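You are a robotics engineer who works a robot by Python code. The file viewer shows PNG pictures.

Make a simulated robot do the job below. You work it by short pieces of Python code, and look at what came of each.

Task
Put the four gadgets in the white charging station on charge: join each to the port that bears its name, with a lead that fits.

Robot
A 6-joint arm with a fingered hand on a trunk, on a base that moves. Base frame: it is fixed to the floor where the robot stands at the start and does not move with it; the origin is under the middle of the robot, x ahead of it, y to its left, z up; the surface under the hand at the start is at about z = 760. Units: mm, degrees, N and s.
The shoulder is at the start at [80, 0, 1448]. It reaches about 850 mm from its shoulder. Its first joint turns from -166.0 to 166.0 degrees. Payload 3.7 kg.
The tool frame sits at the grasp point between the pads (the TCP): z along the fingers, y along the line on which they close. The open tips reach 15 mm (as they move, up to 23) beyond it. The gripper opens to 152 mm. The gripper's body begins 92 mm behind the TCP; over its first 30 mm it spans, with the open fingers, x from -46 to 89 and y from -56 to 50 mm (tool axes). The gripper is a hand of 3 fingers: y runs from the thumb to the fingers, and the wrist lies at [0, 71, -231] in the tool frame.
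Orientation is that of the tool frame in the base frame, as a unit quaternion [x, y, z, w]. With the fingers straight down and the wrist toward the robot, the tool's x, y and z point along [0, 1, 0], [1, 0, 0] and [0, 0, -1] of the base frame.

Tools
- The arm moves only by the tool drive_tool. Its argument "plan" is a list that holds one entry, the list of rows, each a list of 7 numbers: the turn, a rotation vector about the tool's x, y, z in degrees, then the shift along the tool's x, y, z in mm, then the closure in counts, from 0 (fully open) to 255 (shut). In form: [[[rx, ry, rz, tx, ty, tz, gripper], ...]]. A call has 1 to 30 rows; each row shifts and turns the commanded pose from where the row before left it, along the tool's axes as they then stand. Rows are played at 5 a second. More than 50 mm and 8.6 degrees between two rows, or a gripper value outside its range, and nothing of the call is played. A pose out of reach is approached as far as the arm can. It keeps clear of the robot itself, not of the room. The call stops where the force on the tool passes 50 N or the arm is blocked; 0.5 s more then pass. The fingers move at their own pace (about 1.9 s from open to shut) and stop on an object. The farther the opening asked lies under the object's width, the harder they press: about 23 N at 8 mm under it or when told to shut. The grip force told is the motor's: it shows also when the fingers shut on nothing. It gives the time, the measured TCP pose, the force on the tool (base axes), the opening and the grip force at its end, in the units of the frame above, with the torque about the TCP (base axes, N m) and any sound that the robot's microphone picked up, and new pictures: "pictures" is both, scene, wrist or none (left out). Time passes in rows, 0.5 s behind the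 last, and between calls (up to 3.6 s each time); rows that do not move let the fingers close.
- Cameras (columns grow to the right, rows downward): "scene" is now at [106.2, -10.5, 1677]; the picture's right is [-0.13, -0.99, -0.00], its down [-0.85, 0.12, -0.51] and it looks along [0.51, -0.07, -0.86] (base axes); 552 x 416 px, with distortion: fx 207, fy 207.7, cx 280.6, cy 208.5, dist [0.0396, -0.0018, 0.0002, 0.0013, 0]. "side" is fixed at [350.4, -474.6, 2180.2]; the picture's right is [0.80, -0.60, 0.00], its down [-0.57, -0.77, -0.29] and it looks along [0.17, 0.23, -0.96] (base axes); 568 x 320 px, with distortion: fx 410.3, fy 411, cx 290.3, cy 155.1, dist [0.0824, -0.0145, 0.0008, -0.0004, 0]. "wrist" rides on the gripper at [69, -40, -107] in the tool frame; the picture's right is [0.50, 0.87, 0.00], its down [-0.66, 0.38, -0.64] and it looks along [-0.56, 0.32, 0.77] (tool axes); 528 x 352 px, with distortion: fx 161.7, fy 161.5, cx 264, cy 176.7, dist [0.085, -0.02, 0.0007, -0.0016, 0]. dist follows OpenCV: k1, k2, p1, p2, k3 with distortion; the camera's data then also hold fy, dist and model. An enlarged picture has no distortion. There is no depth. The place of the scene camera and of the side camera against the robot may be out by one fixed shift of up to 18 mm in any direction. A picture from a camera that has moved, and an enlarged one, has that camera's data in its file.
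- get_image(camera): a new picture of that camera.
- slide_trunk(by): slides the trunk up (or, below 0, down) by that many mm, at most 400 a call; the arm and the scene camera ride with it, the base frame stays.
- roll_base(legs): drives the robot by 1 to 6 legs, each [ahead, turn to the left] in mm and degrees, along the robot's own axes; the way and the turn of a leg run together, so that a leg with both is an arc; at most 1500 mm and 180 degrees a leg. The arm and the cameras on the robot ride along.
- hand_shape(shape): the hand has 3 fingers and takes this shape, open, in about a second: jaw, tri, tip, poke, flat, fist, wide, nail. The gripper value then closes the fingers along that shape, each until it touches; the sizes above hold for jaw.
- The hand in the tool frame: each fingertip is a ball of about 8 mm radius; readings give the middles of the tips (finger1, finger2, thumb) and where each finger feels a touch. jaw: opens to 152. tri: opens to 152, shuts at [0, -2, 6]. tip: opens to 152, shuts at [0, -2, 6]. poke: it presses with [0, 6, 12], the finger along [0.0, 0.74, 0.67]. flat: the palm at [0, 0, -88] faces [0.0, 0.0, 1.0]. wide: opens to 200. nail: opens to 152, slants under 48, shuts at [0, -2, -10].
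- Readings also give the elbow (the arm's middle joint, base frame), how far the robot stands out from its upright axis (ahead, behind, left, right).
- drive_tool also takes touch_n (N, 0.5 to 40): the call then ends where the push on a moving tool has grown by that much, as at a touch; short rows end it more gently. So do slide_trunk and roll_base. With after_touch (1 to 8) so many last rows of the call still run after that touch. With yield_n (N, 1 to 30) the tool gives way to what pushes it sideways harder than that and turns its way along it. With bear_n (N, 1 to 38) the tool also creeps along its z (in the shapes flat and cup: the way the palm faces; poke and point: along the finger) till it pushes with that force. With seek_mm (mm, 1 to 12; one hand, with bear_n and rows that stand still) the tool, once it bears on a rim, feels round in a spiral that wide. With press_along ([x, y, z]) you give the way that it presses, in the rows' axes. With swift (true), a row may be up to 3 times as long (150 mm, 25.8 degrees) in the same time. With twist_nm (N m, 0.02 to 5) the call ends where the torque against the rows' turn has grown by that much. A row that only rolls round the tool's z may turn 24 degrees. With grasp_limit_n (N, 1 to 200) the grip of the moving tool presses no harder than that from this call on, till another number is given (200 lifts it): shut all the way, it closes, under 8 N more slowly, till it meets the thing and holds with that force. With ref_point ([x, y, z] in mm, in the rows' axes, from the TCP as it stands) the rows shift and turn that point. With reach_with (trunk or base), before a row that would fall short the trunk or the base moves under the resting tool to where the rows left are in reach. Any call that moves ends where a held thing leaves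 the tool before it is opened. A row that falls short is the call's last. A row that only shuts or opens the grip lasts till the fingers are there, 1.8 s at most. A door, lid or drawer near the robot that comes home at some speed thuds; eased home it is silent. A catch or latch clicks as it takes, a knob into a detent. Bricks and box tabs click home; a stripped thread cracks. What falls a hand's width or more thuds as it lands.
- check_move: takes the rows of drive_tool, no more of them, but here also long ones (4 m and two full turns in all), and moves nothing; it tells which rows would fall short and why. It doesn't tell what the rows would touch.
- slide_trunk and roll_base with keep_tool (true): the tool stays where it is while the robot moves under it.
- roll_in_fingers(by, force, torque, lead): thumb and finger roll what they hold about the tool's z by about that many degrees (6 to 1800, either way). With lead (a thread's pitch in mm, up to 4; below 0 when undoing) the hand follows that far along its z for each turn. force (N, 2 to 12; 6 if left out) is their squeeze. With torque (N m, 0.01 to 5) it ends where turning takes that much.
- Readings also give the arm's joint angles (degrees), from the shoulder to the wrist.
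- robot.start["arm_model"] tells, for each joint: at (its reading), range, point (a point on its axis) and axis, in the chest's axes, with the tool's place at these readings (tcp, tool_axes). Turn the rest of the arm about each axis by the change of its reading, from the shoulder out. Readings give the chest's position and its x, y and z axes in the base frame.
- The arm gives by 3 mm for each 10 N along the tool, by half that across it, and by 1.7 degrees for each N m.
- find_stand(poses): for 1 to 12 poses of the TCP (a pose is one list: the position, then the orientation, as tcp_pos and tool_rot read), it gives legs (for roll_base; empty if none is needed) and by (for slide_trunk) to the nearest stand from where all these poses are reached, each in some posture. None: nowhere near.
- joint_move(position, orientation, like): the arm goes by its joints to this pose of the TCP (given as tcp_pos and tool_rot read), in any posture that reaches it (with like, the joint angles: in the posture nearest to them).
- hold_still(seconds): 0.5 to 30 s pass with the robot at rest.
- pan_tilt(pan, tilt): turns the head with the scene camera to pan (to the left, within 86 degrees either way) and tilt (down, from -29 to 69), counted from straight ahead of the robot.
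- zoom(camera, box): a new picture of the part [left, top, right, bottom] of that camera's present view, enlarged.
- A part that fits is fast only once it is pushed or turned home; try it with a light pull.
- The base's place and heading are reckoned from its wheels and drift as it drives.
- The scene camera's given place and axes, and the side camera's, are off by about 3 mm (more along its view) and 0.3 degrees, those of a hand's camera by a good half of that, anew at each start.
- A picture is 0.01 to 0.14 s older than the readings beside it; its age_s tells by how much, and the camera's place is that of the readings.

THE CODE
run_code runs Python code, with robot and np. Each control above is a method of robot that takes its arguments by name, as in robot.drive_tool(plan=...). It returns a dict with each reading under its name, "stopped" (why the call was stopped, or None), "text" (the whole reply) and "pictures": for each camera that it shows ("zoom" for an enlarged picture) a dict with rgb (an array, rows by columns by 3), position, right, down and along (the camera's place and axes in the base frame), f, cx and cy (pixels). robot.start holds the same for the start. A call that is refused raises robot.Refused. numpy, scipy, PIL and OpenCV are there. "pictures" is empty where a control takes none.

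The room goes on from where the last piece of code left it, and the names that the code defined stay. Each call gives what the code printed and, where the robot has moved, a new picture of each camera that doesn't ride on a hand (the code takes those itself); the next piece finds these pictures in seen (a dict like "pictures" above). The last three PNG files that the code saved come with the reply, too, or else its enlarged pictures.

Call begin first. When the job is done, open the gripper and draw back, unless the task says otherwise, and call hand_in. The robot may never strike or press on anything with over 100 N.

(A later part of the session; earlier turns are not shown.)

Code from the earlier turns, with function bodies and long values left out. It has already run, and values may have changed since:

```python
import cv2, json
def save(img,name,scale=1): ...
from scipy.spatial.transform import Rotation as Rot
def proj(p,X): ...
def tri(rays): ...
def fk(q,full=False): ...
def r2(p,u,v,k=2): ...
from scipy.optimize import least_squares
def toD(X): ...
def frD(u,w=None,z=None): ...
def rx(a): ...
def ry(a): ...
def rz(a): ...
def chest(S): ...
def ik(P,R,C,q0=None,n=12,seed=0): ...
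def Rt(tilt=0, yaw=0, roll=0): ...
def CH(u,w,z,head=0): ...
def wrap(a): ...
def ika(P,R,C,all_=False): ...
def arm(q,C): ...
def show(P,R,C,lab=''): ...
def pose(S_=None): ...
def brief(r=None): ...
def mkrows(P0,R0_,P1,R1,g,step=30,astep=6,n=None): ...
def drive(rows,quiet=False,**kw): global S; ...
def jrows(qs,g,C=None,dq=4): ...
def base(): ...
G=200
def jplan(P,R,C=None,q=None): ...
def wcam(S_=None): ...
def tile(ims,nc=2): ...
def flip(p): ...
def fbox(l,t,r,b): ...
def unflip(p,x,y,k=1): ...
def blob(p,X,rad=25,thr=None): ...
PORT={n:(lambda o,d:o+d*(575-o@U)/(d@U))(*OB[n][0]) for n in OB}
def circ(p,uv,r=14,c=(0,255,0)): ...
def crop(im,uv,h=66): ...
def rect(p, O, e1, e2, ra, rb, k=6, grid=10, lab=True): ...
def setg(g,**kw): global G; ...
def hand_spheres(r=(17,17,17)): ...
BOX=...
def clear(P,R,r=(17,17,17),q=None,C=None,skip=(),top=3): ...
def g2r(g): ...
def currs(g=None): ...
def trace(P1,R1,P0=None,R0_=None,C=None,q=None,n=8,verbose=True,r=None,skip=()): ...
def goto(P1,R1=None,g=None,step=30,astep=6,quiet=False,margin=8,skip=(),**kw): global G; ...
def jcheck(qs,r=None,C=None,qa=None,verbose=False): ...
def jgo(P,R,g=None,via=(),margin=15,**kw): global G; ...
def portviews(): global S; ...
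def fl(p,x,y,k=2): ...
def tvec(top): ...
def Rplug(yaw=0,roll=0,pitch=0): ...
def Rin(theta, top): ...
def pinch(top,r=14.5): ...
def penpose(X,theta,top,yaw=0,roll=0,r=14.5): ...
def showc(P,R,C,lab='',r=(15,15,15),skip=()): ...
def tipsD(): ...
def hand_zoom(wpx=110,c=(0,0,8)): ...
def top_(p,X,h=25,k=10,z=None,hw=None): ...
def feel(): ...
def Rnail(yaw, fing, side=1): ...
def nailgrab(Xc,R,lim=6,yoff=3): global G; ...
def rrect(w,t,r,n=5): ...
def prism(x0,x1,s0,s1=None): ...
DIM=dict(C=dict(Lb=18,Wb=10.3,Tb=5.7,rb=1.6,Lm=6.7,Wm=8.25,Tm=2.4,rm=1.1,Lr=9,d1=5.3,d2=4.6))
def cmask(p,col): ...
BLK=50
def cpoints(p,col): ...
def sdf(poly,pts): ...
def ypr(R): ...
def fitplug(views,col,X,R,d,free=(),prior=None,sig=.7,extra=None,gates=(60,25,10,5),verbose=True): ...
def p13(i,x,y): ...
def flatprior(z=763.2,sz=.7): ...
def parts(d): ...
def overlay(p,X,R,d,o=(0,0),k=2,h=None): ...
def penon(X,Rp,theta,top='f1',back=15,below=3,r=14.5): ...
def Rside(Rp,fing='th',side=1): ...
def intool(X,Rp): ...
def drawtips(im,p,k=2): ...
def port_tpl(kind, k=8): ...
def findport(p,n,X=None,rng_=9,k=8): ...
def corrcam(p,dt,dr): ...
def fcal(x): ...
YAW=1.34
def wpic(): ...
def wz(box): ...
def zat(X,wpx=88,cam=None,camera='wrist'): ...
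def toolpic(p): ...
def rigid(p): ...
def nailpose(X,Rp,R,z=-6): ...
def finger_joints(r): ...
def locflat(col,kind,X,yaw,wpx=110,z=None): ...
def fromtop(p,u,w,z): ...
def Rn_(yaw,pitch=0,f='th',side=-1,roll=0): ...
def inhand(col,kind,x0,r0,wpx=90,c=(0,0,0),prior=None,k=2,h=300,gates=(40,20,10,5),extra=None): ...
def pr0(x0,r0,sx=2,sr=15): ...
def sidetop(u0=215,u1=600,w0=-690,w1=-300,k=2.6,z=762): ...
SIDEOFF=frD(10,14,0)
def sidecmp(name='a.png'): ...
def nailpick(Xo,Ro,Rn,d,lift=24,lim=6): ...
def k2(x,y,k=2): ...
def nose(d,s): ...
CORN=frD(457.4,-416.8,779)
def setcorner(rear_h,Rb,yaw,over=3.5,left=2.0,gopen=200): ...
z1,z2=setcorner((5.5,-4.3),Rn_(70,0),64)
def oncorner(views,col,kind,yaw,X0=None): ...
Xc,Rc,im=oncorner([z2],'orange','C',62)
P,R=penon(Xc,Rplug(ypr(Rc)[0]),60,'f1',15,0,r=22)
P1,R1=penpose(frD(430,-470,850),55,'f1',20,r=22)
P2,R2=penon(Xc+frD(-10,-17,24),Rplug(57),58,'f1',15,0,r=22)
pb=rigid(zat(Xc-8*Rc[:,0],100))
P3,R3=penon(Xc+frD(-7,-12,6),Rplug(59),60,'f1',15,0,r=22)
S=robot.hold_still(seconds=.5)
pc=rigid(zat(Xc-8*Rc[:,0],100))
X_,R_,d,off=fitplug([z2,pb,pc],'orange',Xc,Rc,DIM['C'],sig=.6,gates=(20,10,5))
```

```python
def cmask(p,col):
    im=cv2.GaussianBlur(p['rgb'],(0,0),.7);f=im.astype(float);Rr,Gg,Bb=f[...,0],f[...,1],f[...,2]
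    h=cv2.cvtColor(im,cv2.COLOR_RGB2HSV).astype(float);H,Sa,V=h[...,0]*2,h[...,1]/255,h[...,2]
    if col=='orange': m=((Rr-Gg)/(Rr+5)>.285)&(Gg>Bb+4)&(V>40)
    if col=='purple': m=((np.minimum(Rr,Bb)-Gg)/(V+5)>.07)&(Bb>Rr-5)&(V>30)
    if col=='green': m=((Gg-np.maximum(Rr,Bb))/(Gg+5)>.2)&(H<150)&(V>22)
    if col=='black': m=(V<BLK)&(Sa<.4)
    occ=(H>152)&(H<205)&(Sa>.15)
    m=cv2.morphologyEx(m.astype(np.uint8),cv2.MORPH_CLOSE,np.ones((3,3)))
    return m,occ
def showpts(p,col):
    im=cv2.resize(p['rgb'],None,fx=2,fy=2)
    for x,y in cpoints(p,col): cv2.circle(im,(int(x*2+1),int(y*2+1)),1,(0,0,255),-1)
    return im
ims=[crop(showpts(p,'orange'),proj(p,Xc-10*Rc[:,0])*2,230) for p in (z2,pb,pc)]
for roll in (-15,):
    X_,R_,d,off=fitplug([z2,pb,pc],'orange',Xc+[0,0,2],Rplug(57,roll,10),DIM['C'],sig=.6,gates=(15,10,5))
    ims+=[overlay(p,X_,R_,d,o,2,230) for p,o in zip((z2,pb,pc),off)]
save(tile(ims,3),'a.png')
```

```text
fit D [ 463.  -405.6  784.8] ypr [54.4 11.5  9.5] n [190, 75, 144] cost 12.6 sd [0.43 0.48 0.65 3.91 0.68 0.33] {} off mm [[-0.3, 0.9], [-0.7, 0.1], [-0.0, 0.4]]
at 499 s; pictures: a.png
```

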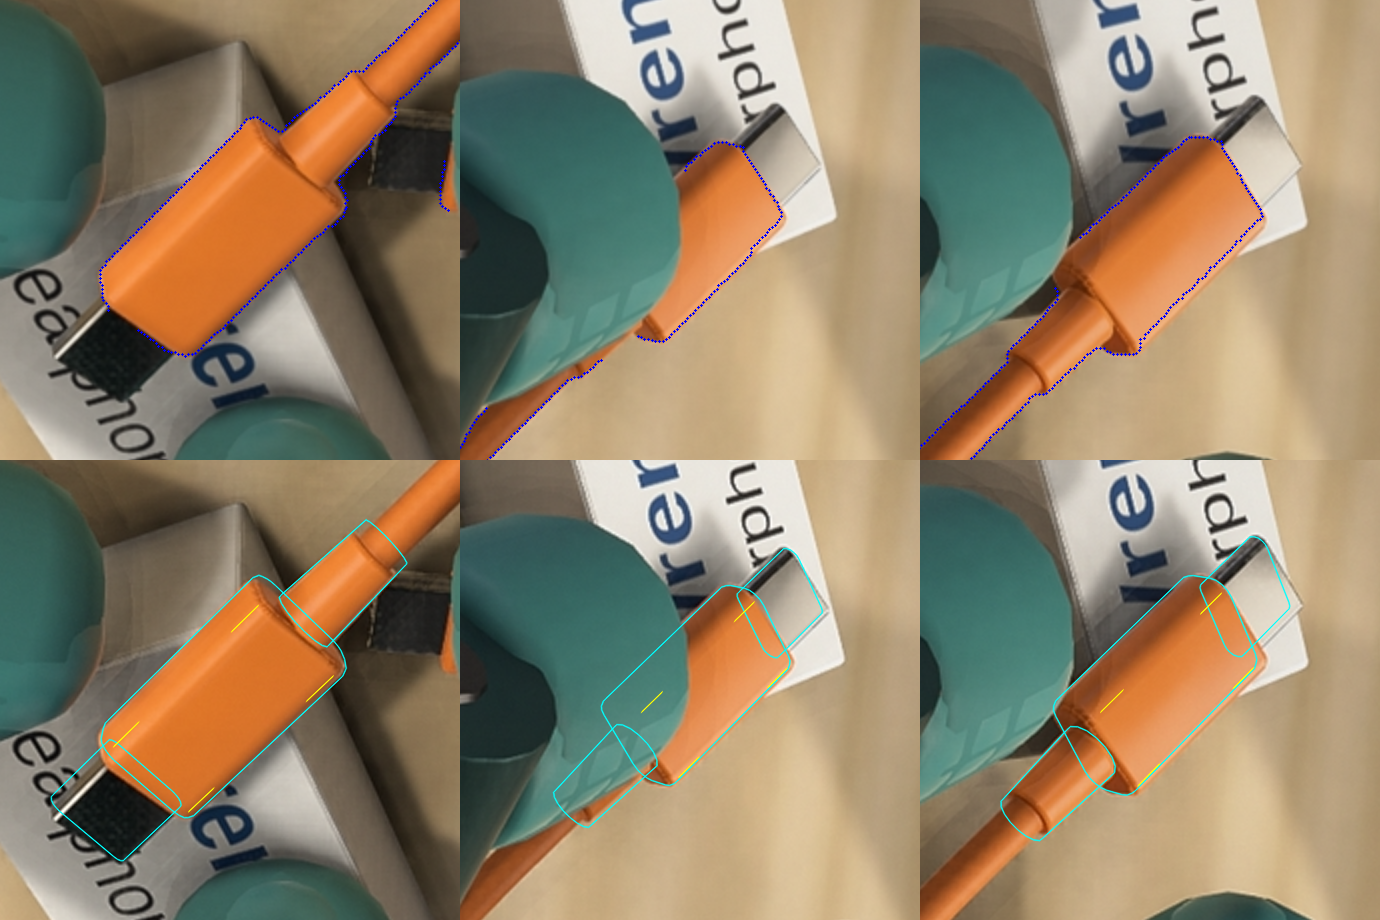

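```python
_cm=cmask
def cmask(p,col):
    m,occ=_cm(p,col)
    if col=='orange':
        f=cv2.GaussianBlur(p['rgb'],(0,0),.7).astype(float);Rr,Gg,Bb=f[...,0],f[...,1],f[...,2]
        m=(((Rr-Gg)>.95*(Gg-Bb))&((Rr-Gg)/(Rr+5)>.2)&(Gg>Bb+6)&(Rr>40)).astype(np.uint8)
        m=cv2.morphologyEx(m,cv2.MORPH_CLOSE,np.ones((3,3)))
    return m,occ
Xc,Rc,d,off=fitplug([z2,pb,pc],'orange',X_,Rplug(55,0,10),DIM['C'],sig=.6,gates=(10,5))
def servo(P,R,tol=.5,n=3,**kw):
    for i in range(n):
        P0,R0_=pose();e=np.linalg.norm(P-P0);a=np.degrees(Rot.from_matrix(R0_.T@R).magnitude())
        if e<tol and a<.5: break
        drive(mkrows(P0,R0_,P,R,G,3,2)+[[0,0,0,0,0,0,G]]*2,True,**kw)
        if S['stopped']: break
    print('servo err',toD(pose()[0]-P).round(1))
Xp=Xc-15.2*Rc[:,0]
P4,R4=penpose(Xp,60,'f1',58,r=14.5)
servo(P4,R4,touch_n=2);brief();feel()
pd=rigid(hand_zoom(90,(0,0,8)))
X_,R_,d,off=fitplug([pd],'orange',Xc,Rc,DIM['C'],prior=lambda X,R:np.r_[(X-Xc)/1.5,(ypr(R)-ypr(Rc))/3],sig=.01,gates=(15,8,5))
print('pinch target',toD(Xp),'now',toD(X_-15.2*R_[:,0]))
save(drawtips(overlay(pd,X_,R_,d,off[0],2),pd),'a.png')
```

```text
fit D [ 462.2 -406.4  786.5] ypr [54.  12.7 -1.1] n [197, 81, 144] cost 14.5 sd [0.42 0.47 0.61 4.43 0.66 0.32] {} off mm [[-1.2, 0.4], [-0.9, -0.1], [-0.2, 0.2]]
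servo err [-0.8  0.1  0.7]
t502 stop: None | D [ 451.9 -419.5  793.1] F [-0.6  0.5  0. ] T [-0.01 -0.01  0.01] grip 29.4 0.2 q [ 13.  23.   0.  36.  35. -94. -50.]
    {'mean force': [0.42, 0.35, 0.27], "joints allow a turn about the tool's z of": [10.0, -130.0], 'stops so far': '2, the hardest at 54 N'}
tips [[19.5, 10.7, 6.0], [-20.7, 11.2, 5.5], [-0.6, -22.9, 5.7]] touch None
  tipsD [[460.2, -405.5, 809.3], [468.1, -431.5, 779.7], [434.8, -410.0, 779.9]]  touchD []
fit D [ 460.8 -407.2  787.6] ypr [53.3 12.1 -2.9] n [194] cost 4.6 sd [0.56 0.45 0.67 2.63 2.05 1.06] {} off mm [[0.0, 0.0]]
pinch target [ 453.51 -418.36  783.17] now [ 451.9  -419.14  784.38]
at 502 s; pictures: scene, side, a.png
```

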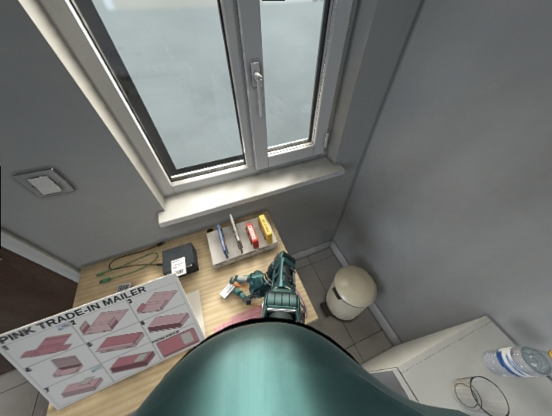

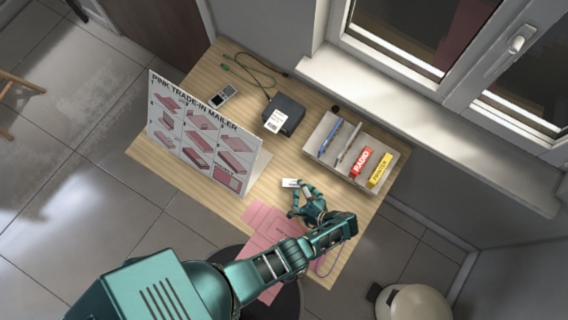

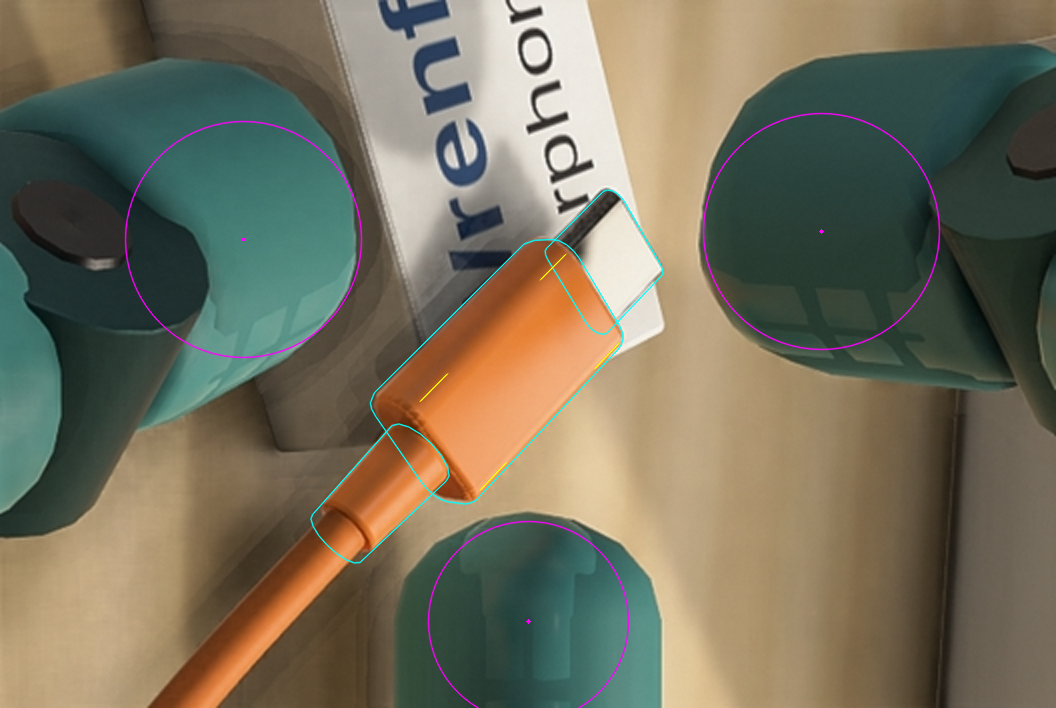

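```python
P4,R4=penpose(frD(454.2,-418.3,782),60,'f1',57,r=14.5)
servo(P4,R4,touch_n=3);brief()
setg(238,grasp_limit_n=8);drive([[0,0,0,0,0,0,G]]*3);feel()
pe=rigid(hand_zoom(90,(0,0,8)))
save(drawtips(cv2.resize(pe['rgb'],None,fx=2,fy=2),pe),'a.png')
```

```text
servo err [-0.8  0.3 -0.2]
t504 stop: None | D [ 452.5 -419.3  791.1] F [ 0.  -0.5  0.8] T [ 0.02  0.   -0.01] grip 29.4 0.1 q [ 13.  23.   0.  36.  35. -93. -50.]
    {'mean force': [-0.1, -0.12, 0.12], "joints allow a turn about the tool's z of": [10.0, -130.0], 'stops so far': '2, the hardest at 54 N'}
t507 stop: None | D [ 452.8 -419.4  791.1] F [0.4 0.  0.4] T [ 0.02 -0.02 -0.01] grip 12.9 7.8 q [ 13.  23.   0.  35.  35. -93. -50.]
    {'mean force': [0.11, -0.2, -0.22], 'touch': [[0.7, 1.3, 10.0], [-6.5, 1.2, 5.0], [-2.1, -8.0, 4.3]], "joints allow a turn about the tool's z of": [10.0, -130.0], 'stops so far': '2, the hardest at 54 N'}
tips [[6.3, 3.4, 1.5], [-11.1, 6.2, 5.1], [-0.3, -13.0, 5.2]] touch [[0.7, 1.3, 10.0], [-6.5, 1.2, 5.0], [-2.1, -8.0, 4.3]]
  tipsD [[455.3, -415.2, 796.5], [462.6, -424.4, 782.9], [444.1, -412.5, 782.6]]  touchD [[458.5, -412.1, 787.2], [457.4, -420.2, 784.2], [448.3, -415.6, 783.9]]
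at 507 s; pictures: scene, side, a.png
```

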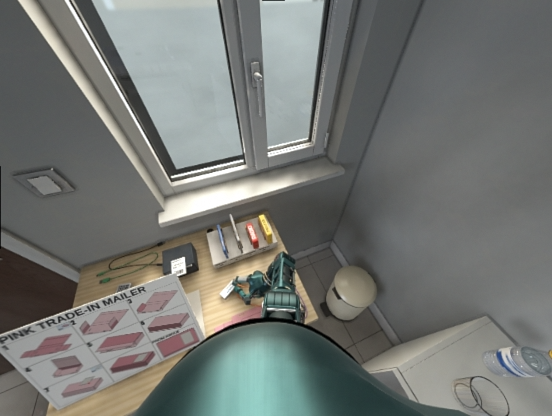

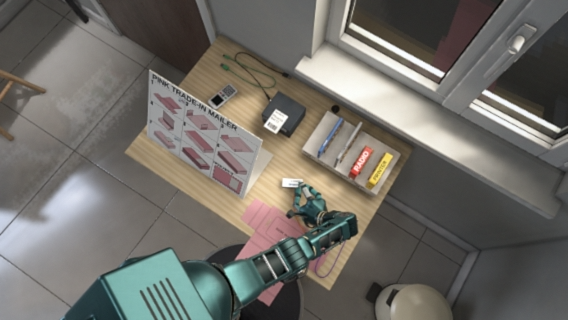

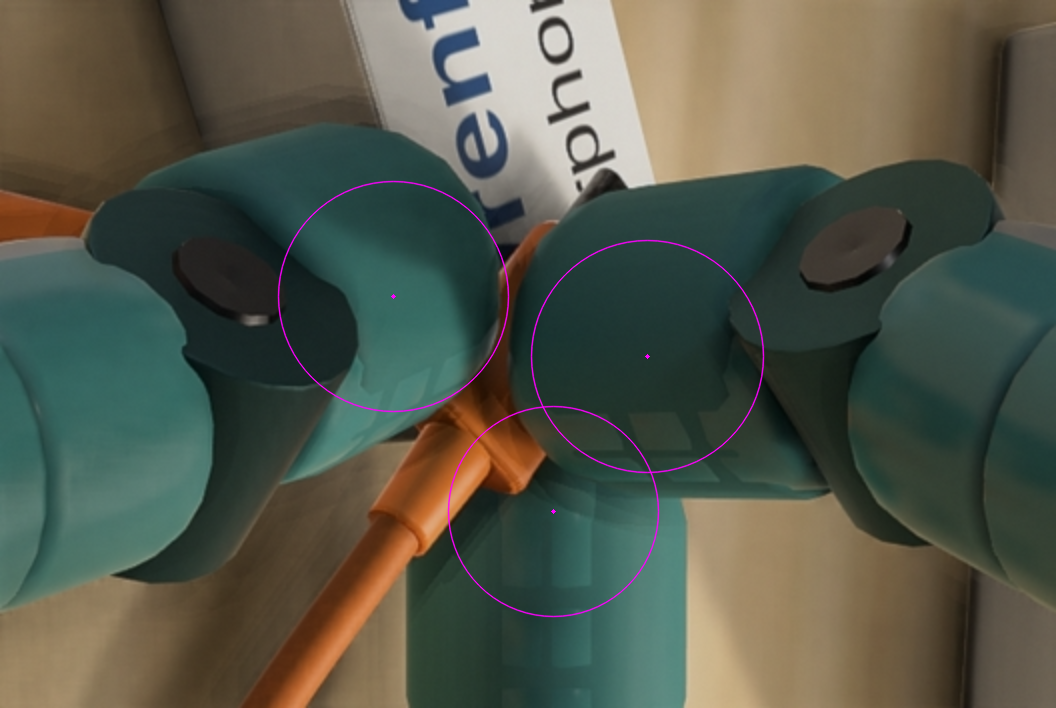

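```python
P,R=pose();goto(P+frD(-4,-7,18),R,step=4,margin=-9);feel()
pf=toolpic(hand_zoom(90,(0,0,8)))
S=robot.hold_still(seconds=3);feel()
pg=toolpic(hand_zoom(90,(0,0,8)))
save(tile([pf['rgb'],pg['rgb']],1),'a.png',2)
```

```text
t508 stop: None | D [ 449.  -425.4  808. ] F [ 0.6  0.4 -0.5] T [ 0.01 -0.01  0.02] grip 12.6 6.7 q [  14.   19.    0.   47.   35. -100.  -46.]
    {'touch': [[1.2, 3.4, 10.0], [-7.2, 1.3, 4.7], [-2.1, -8.6, 4.6]], "joints allow a turn about the tool's z of": [20.0, -130.0], 'stops so far': '2, the hardest at 54 N'}
tips [[5.2, 3.8, 2.0], [-11.1, 6.2, 5.1], [-0.3, -13.0, 5.2]] touch [[1.2, 3.4, 10.0], [-7.2, 1.3, 4.7], [-2.1, -8.6, 4.6]]
  tipsD [[452.3, -421.6, 812.5], [458.8, -430.3, 799.8], [440.3, -418.4, 799.5]]  touchD [[456.4, -418.2, 805.4], [453.7, -426.9, 800.8], [444.1, -421.2, 800.4]]
tips [[7.0, 3.2, 1.7], [-11.1, 6.2, 5.1], [-0.3, -13.0, 5.2]] touch [[1.9, 2.1, 9.7], [-7.0, 1.5, 4.6], [-2.1, -7.6, 3.8]]
  tipsD [[451.4, -420.8, 813.8], [458.9, -430.6, 799.8], [440.4, -418.7, 799.5]]  touchD [[455.1, -417.9, 805.5], [453.9, -427.1, 801.1], [444.7, -422.3, 801.2]]
at 512 s; pictures: scene, side, a.png
```

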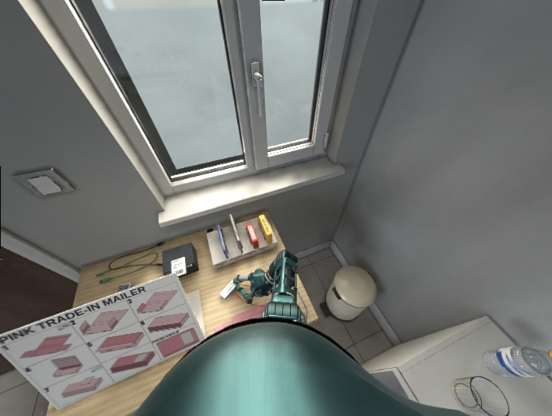

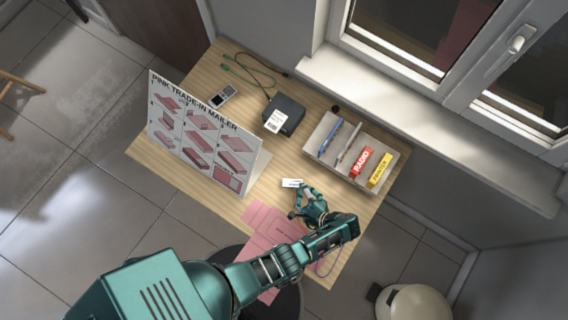

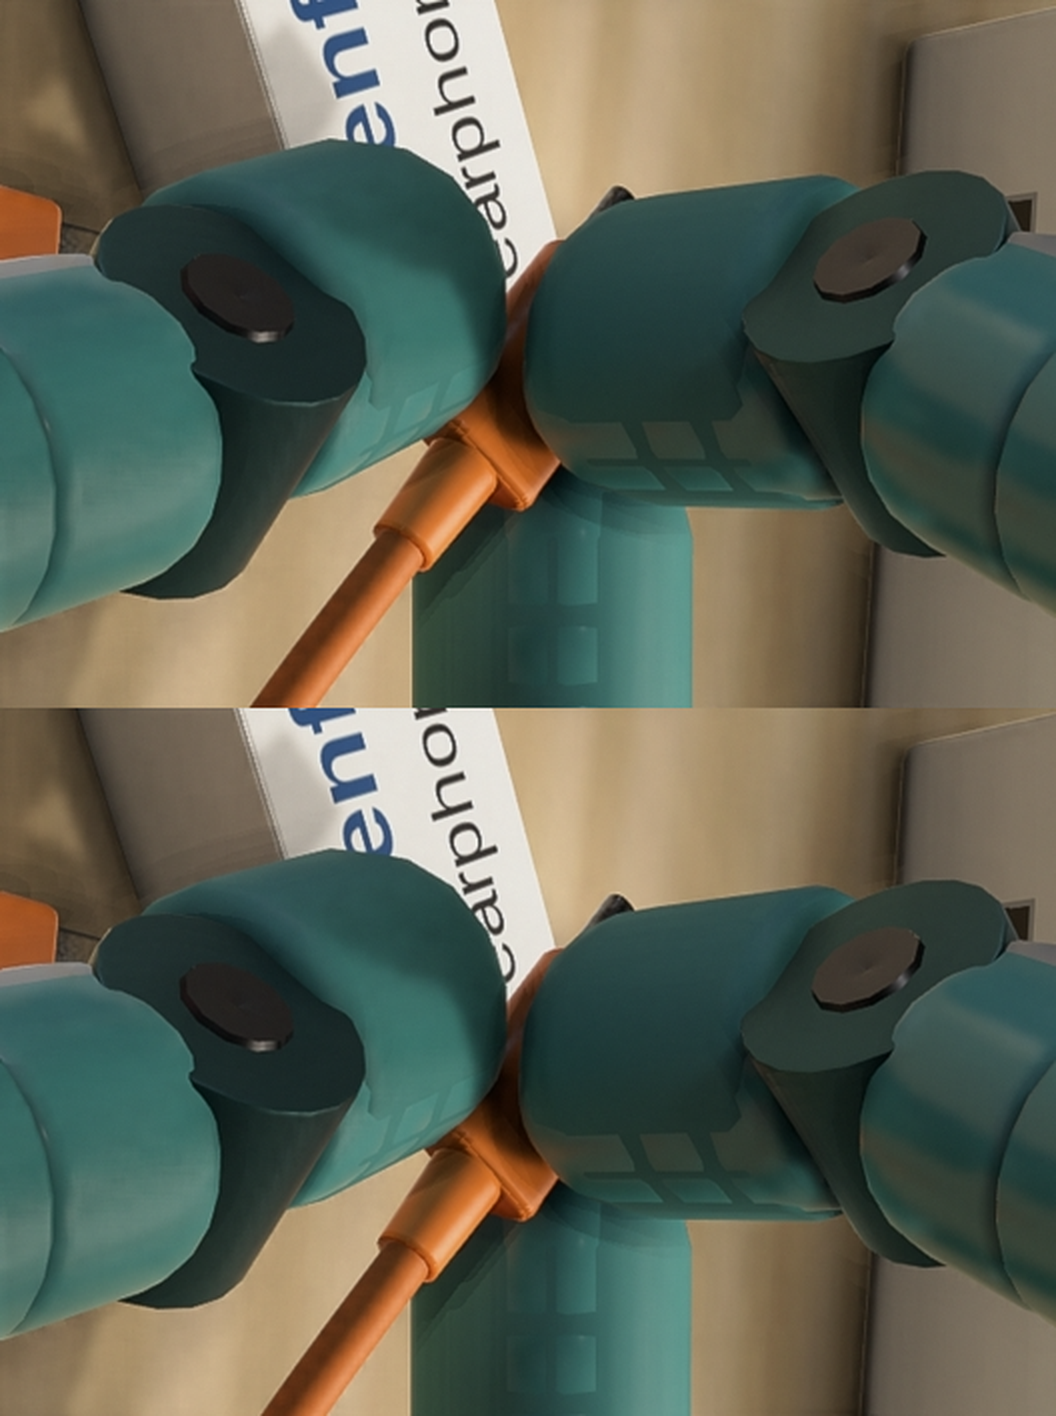

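```python
def pinchprior(top,theta=55,back=15,sx=2.0,sy=.5,sz=1.5,syaw=4,spitch=10,sroll=6):
    tp=np.array(S['fingertips']);i=['f1','f2','th'].index(top);lo=[k for k in range(3) if k!=i]
    m=tp[lo].mean(0);Rn0=Rin(theta,top).T
    def pri(X,R):
        e=R.T@(m-X);a=np.degrees(Rot.from_matrix(Rn0.T@R).as_rotvec())
        return np.array([(e[0]+back)/sx,e[1]/sy,e[2]/sz,a[0]/sroll,a[1]/spitch,a[2]/syaw])
    return m+Rn0@np.array([back,0,0]),Rn0,pri,m
def report(xh,rh,top,m):
    Rn0=Rin(60,top).T;a=Rot.from_matrix(Rn0.T@rh).as_euler('ZYX',degrees=True)
    print('in hand: theta %.1f yaw %.1f roll %.1f'%(60+a[1],a[0],a[2]),'pinch in plug frame',rh.T@(m-xh),'top tip',rh.T@(np.array(S['fingertips'][['f1','f2','th'].index(top)])-xh))
d=DIM['C'];x0,r0_,pri,m=pinchprior('f1')
res=[]
for p,kp in ((pf,(618,187)),(pg,(616,895-708))):
    xh,rh,d,off=fitplug([p],'orange',x0,r0_,d,prior=pri,sig=.01,verbose=False,gates=(30,15,8,5),extra=[(0,(d['Lm'],d['Wm']/2-.3,0),k2(*kp))])
    report(xh,rh,'f1',m);res.append(overlay(p,xh,rh,d,off[0],2,330))
save(tile(res),'a.png')
```

```text
in hand: theta 52.8 yaw 0.2 roll 2.4 pinch in plug frame [-14.46   0.15  -0.82] top tip [-8.56  1.33 12.61]
in hand: theta 54.3 yaw 0.3 roll 1.8 pinch in plug frame [-14.51   0.2   -1.25] top tip [-8.96  1.25 12.34]
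at 512 s; pictures: a.png
```

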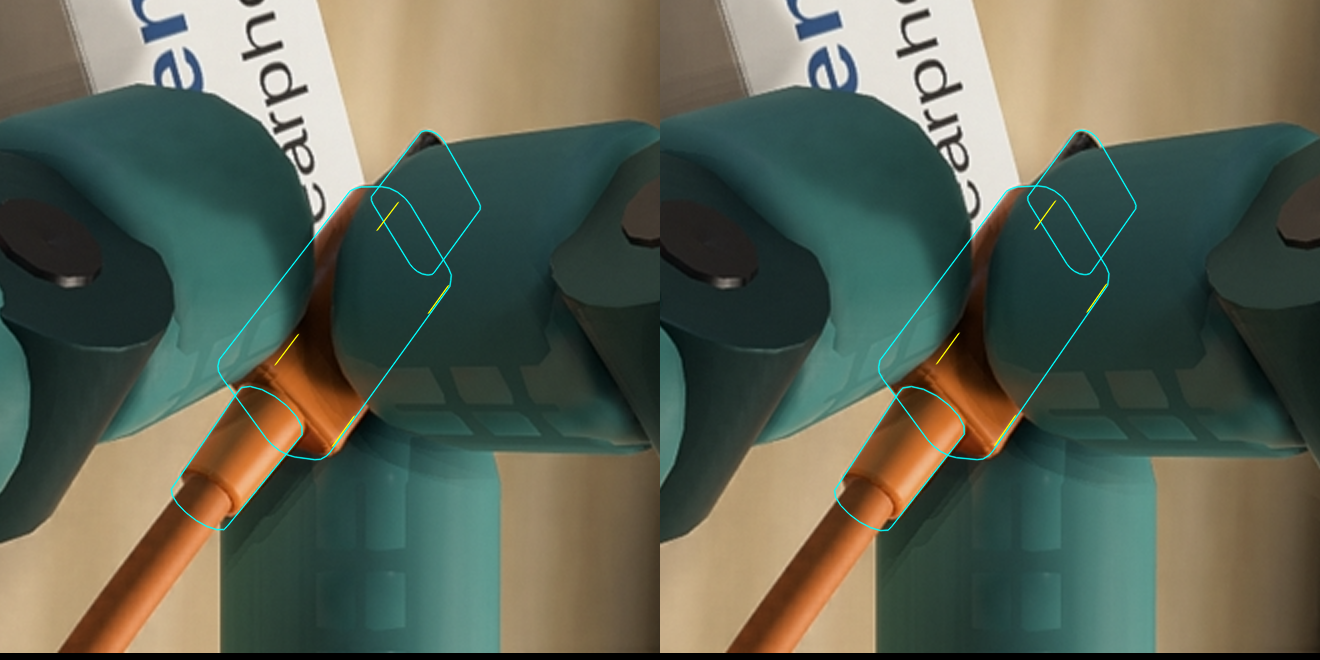

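```python
def handfor(Xf,Rp,xh_=None,rh_=None):
    xh_=xh if xh_ is None else xh_;rh_=rh if rh_ is None else rh_
    R=Rp@rh_.T;return Xf-R@xh_,R
def plugnow():
    P,R=pose();return P+R@xh,R@rh
FW=Rplug(YAW)[:,0]
BOX.update(station=([565,-643,760],[735,-338,801]))
P,R=handfor(frD(480,-480,812),Rplug(30));goto(P,R,step=10,astep=4,margin=0)
S=robot.slide_trunk(by=-40,keep_tool=True)
P,R=handfor(PORT['sPHONE']-28*FW+[0,0,4],Rplug(YAW));goto(P,R,step=10,astep=4,margin=0,skip=('desk',))
P,R=handfor(PORT['sPHONE']-22*FW,Rplug(YAW));servo(P,R);feel()
ph=hand_zoom(110,(0,0,14));sd_=zat(PORT['sPHONE']-25*FW-SIDEOFF,94,camera='side');sd_['position']=sd_['position']+SIDEOFF
Xf,Rf=plugnow()
im=overlay(rigid(ph),Xf,Rf,d,(0,0),2);uv=(proj(rigid(ph),PORT['sPHONE'])+.5)*2;cv2.circle(im,(int(uv[0]),int(uv[1])),5,(0,255,0),1)
save(im,'a.png');save(overlay(sd_,Xf,Rf,d,(0,0),4,300),'b.png',1.5)
```

```text
t514 stop: None | D [ 466.1 -487.2  821.6] F [ 0.4 -0.   1.2] T [-0.02  0.03  0.03] grip 12.7 7.3 q [ 20.   7.   0.  72.  40. -96. -19.]
    {'touch': [[0.1, 1.2, 6.2], [-7.1, 2.1, 5.3], [-2.5, -6.4, 4.2]], "joints allow a turn about the tool's z of": [190.0, -150.0], 'stops so far': '2, the hardest at 54 N'}
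t517 stop: None | D [ 526.4 -507.2  789.8] F [-0.4 -0.  -0.7] T [-0.02  0.02 -0.02] grip 12.6 3.2 q [ 10.   4.   0.  77.  44. -73.   9.]
    {'touch': [None, [-6.8, 1.4, 5.0], [-1.9, -6.4, 4.1]], "joints allow a turn about the tool's z of": [120.0, -210.0], 'stops so far': '2, the hardest at 54 N'}
servo err [1.1 0.3 0.6]
tips [[7.3, 4.4, 4.0], [-10.2, 6.2, 6.3], [0.2, -13.4, 6.3]] touch [None, [-7.2, 1.9, 5.3], [-1.5, -7.4, 4.9]]
  tipsD [[541.3, -507.7, 792.1], [535.1, -518.6, 779.5], [534.1, -496.5, 778.1]]  touchD [None, [534.4, -513.4, 780.3], [534.0, -502.5, 780.4]]
at 521 s; pictures: scene, side, a.png, b.png
```

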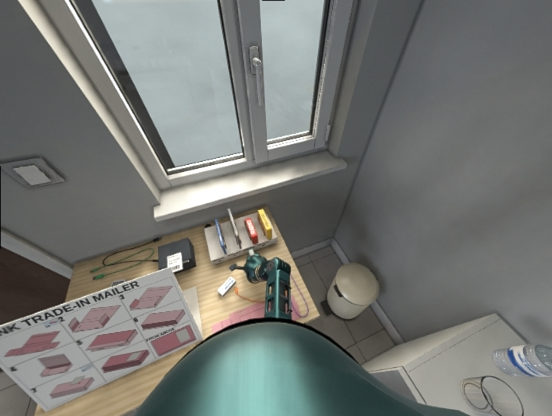

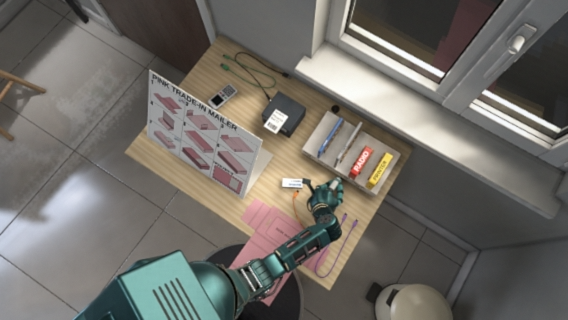

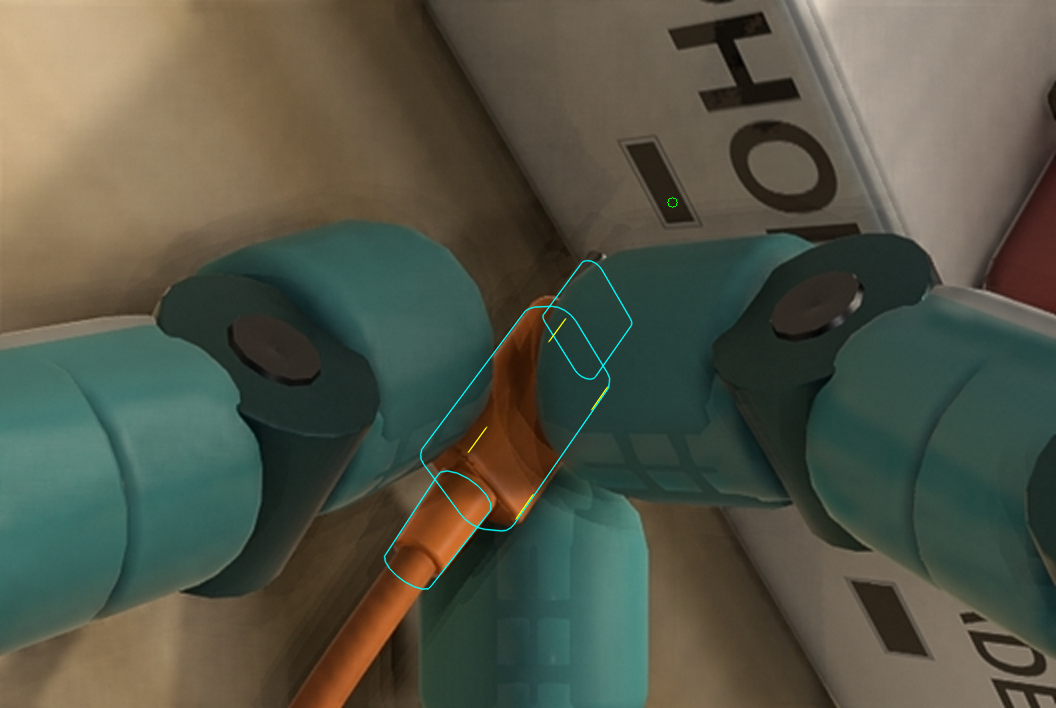

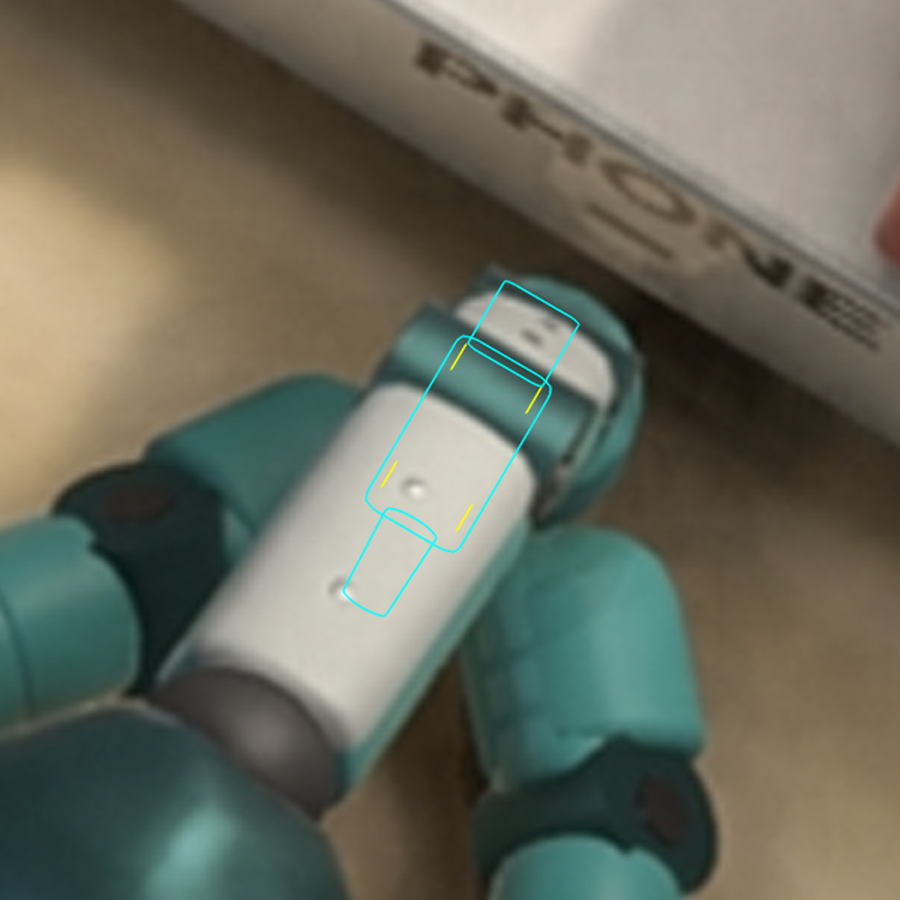

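```python
import inspect
p=hand_zoom(90,(0,0,14))
save(drawtips(overlay(p,*plugnow(),DIM['C'],k=2),p,2),'a.png')
save(p['rgb'],'b.png',2)
print(p['rgb'].shape);feel();print(list(S.keys()))
```

```text
(354, 528, 3)
tips [[7.3, 4.4, 4.0], [-10.2, 6.2, 6.3], [0.2, -13.4, 6.3]] touch [None, [-7.2, 1.9, 5.3], [-1.5, -7.4, 4.9]]
  tipsD [[541.3, -507.7, 792.1], [535.1, -518.6, 779.5], [534.1, -496.5, 778.1]]  touchD [None, [534.4, -513.4, 780.3], [534.0, -502.5, 780.4]]
['stopped', 'text', 'clock', 'tcp_pos', 'tool_rot', 'wrist_force', 'mean force', 'wrist_torque', 'grip_width', 'grip_force', 'shape', 'fingertips', 'touch', 'joint angles', 'elbow', "joints allow a turn about the tool's z of", 'trunk travel left (down, up)', 'robot x, y, heading', 'stands out', 'chest position', 'chest axes', 'head pan, tilt', 'stops so far', 'pictures']
at 521 s; pictures: a.png, b.png
```

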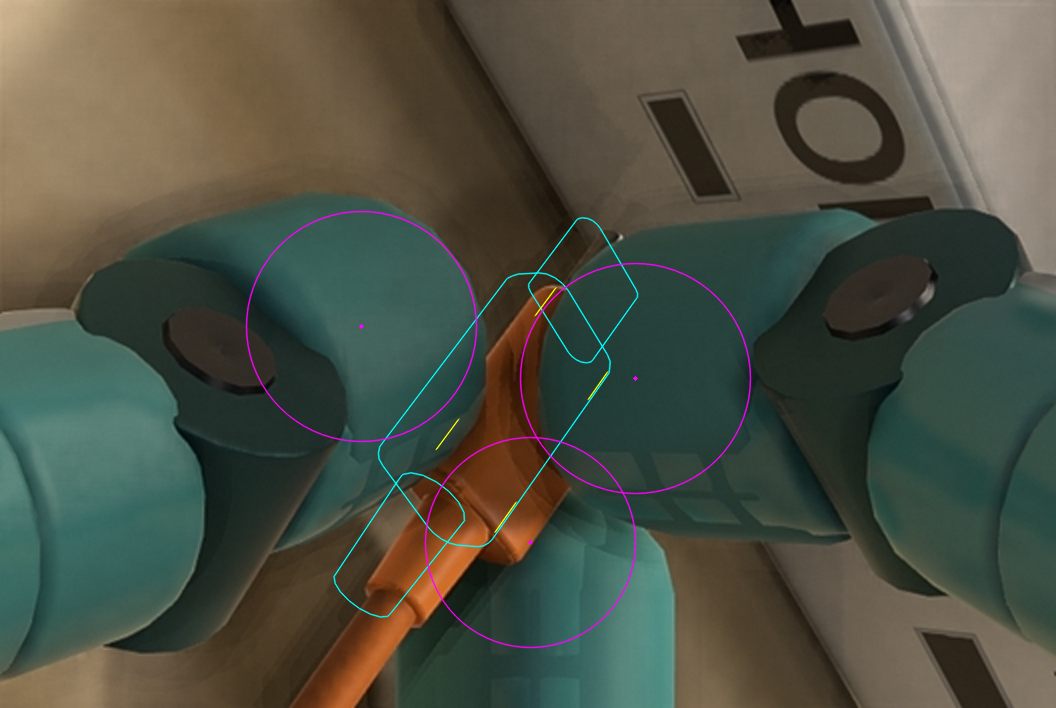

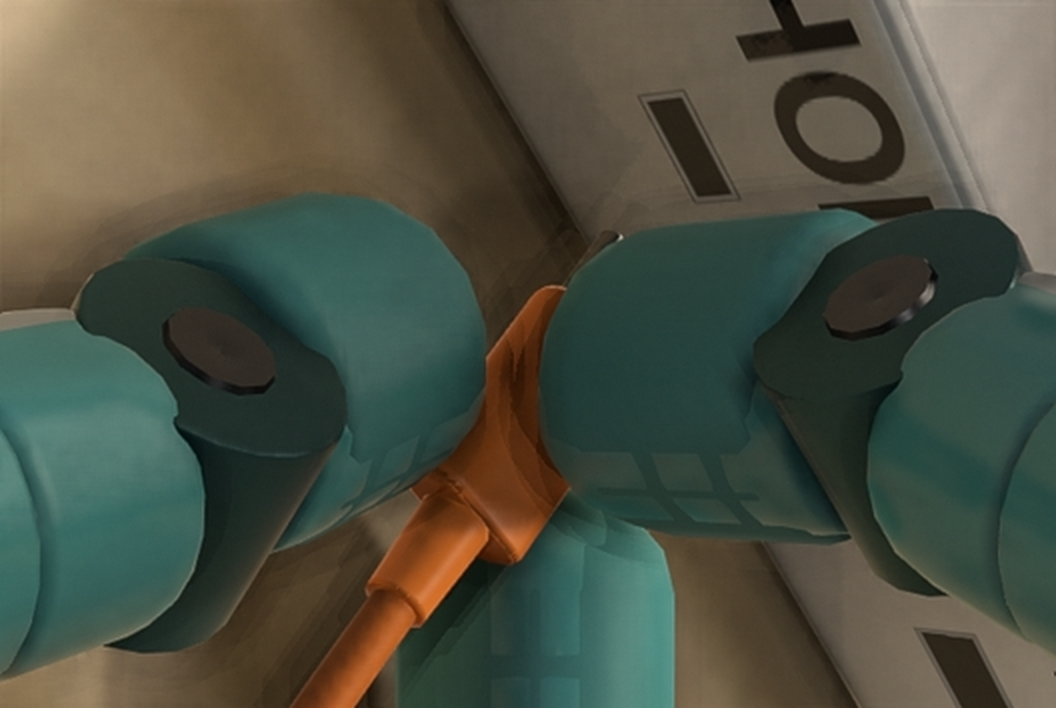

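```python
brief()
setg(246,grasp_limit_n=12);drive([[0,0,0,0,0,0,G]]*3);feel()
p=hand_zoom(90,(0,0,14));pt=toolpic(p)
x0,r0,pri,m=pinchprior('f1',54,14.5,syaw=6)
X_,R_,d,off=fitplug([pt],'orange',xh+[1,1,0],rh,DIM['C'],prior=pri,sig=.01,gates=(40,20,10,5),verbose=False)
report(X_,R_,'f1',m);print(X_)
save(overlay(pt,X_,R_,d,off[0],2),'a.png');save(p['rgb'],'b.png',2)
```

```text
t521 stop: None | D [ 533.1 -507.9  787.5] F [-0.3 -0.8  0.3] T [ 0.01 -0.   -0.02] grip 11.9 3.3 q [ 10.   5.   0.  76.  44. -72.   9.]
    {'mean force': [-0.03, -0.05, -0.49], 'touch': [None, [-7.2, 1.9, 5.3], [-1.5, -7.4, 4.9]], "joints allow a turn about the tool's z of": [120.0, -210.0], 'stops so far': '2, the hardest at 54 N'}
t523 stop: None | D [ 532.9 -507.8  787.4] F [-0.5  0.5  0.3] T [0.02 0.02 0.02] grip 9.9 11.5 q [ 10.   5.   0.  76.  44. -72.   9.]
    {'mean force': [-0.27, 0.04, -0.14], 'touch': [[-0.2, 1.0, 6.9], [-6.4, 2.1, 5.1], [-1.5, -7.1, 4.8]], "joints allow a turn about the tool's z of": [120.0, -210.0], 'stops so far': '2, the hardest at 54 N'}
tips [[5.0, 2.7, 3.1], [-9.5, 5.9, 4.9], [0.3, -12.5, 6.8]] touch [[-0.2, 1.0, 6.9], [-6.4, 2.1, 5.1], [-1.5, -7.1, 4.8]]
  tipsD [[538.7, -507.4, 790.2], [534.0, -517.9, 780.6], [534.7, -497.1, 778.2]]  touchD [[538.7, -508.8, 783.7], [534.5, -513.0, 781.0], [533.9, -502.6, 780.5]]
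in hand: theta 47.9 yaw 9.3 roll 0.6 pinch in plug frame [-17.41   0.07  -1.94] top tip [-11.96  -0.74   8.33]
[ 7.97  0.95 17.28]
at 523 s; pictures: scene, side, a.png, b.png
```

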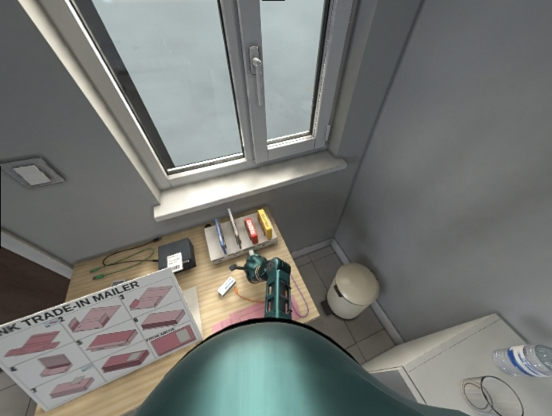

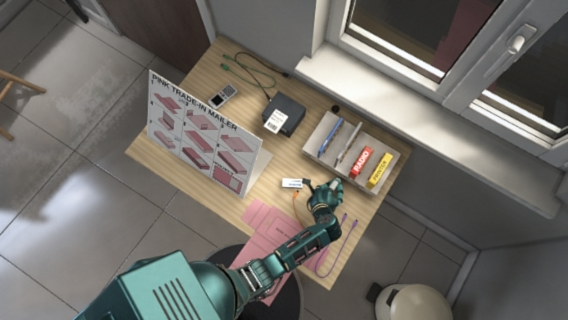

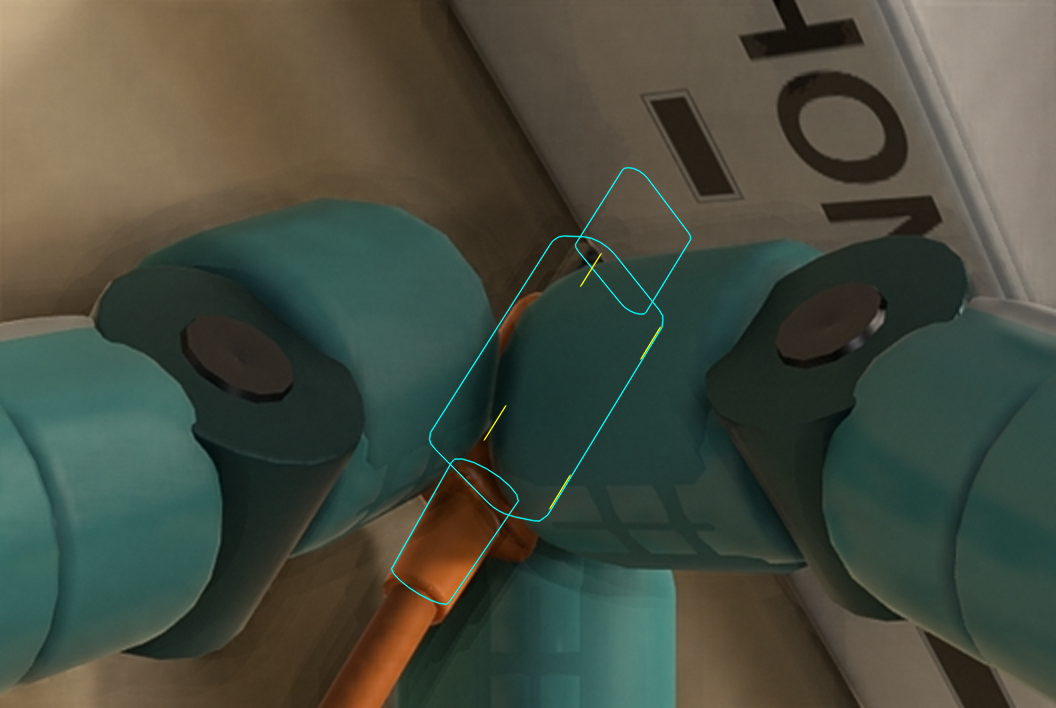

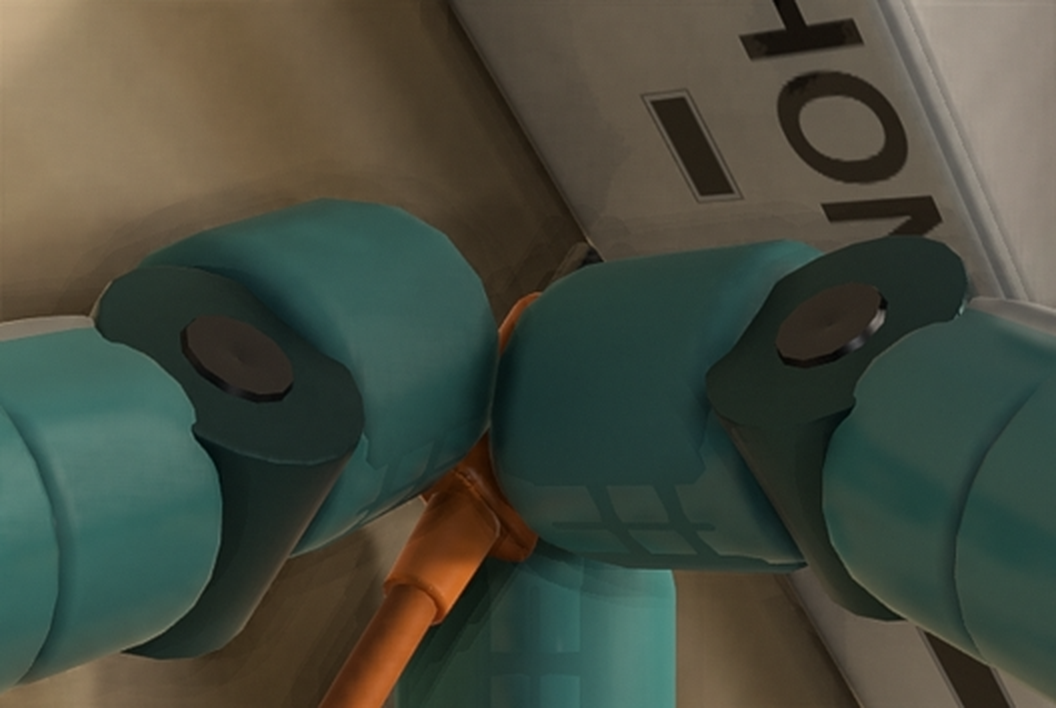

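```python
d=DIM['C']
def kfit(pt,x0,r0,kp,pri,col='orange',d=DIM['C'],gates=(12,8,5)):
    # key points first, then contour
    def f(x):
        X=x0+x[:3];R=r0@Rot.from_rotvec(np.radians(x[3:])).as_matrix()
        return np.r_[np.concatenate([(proj(pt,X+R@np.array(q))-uv)/1.5 for q,uv in kp]),pri(X,R)]
    r=least_squares(f,np.zeros(6));X=x0+r.x[:3];R=r0@Rot.from_rotvec(np.radians(r.x[3:])).as_matrix()
    X,R,_,off=fitplug([pt],col,X,R,d,prior=pri,sig=.01,gates=gates,verbose=False,extra=[(0,q,np.array(uv)) for q,uv in kp])
    return X,R
x0,r0,pri,m=pinchprior('f1',60,14.5,syaw=6)
X_,R_=kfit(pt,x0,r0,[(nose(d,-1),np.array([588,244])/2),((-27.6,0,0),np.array([413,604])/2)],pri)
report(X_,R_,'f1',m);print(X_)
save(overlay(pt,X_,R_,d,(0,0),2),'a.png')
uv,sc,Y=findport(rigid(p),'sPHONE');print(sc,toD(Y))
P,R=pose();print('plug',toD(P+R@X_),ypr(R@R_))
```

```text
in hand: theta 62.6 yaw 12.0 roll 2.5 pinch in plug frame [-15.65  -0.15   0.42] top tip [-13.04  -0.72  11.76]
[ 2.85 -2.94 19.61]
0.9563078284263611 [ 568.82 -505.51  779.42]
plug [ 549.32 -503.87  776.61] [13.07 -8.73  1.77]
at 523 s; pictures: a.png
```

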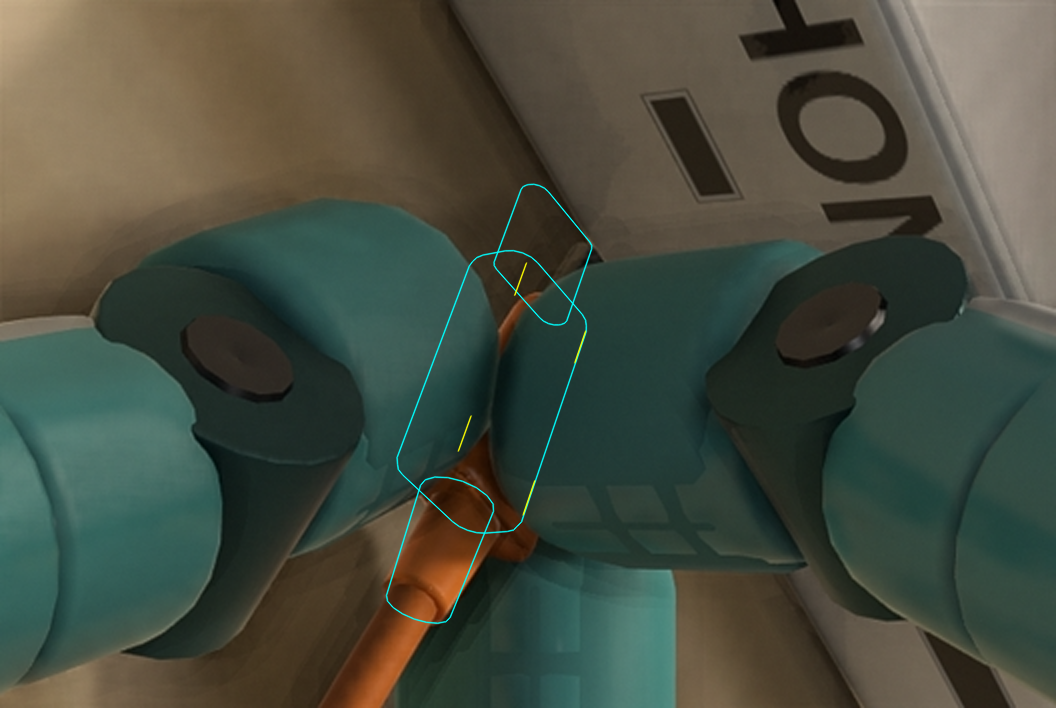

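```python
X_,R_=kfit(pt,x0,r0,[(nose(d,1),np.array([586,244])/2),((-27.6,0,0),np.array([413,604])/2)],pri)
report(X_,R_,'f1',m);print(X_)
save(overlay(pt,X_,R_,d,(0,0),2),'a.png')
P,R=pose();print('plug',toD(P+R@X_),ypr(R@R_))
```

```text
in hand: theta 64.6 yaw -0.9 roll 2.6 pinch in plug frame [-13.84   0.25  -1.43] top tip [-11.46   0.41   9.98]
[ 1.39  0.76 17.74]
plug [ 548.23 -507.78  778.31] [  0.01 -10.32   0.46]
at 523 s; pictures: a.png
```

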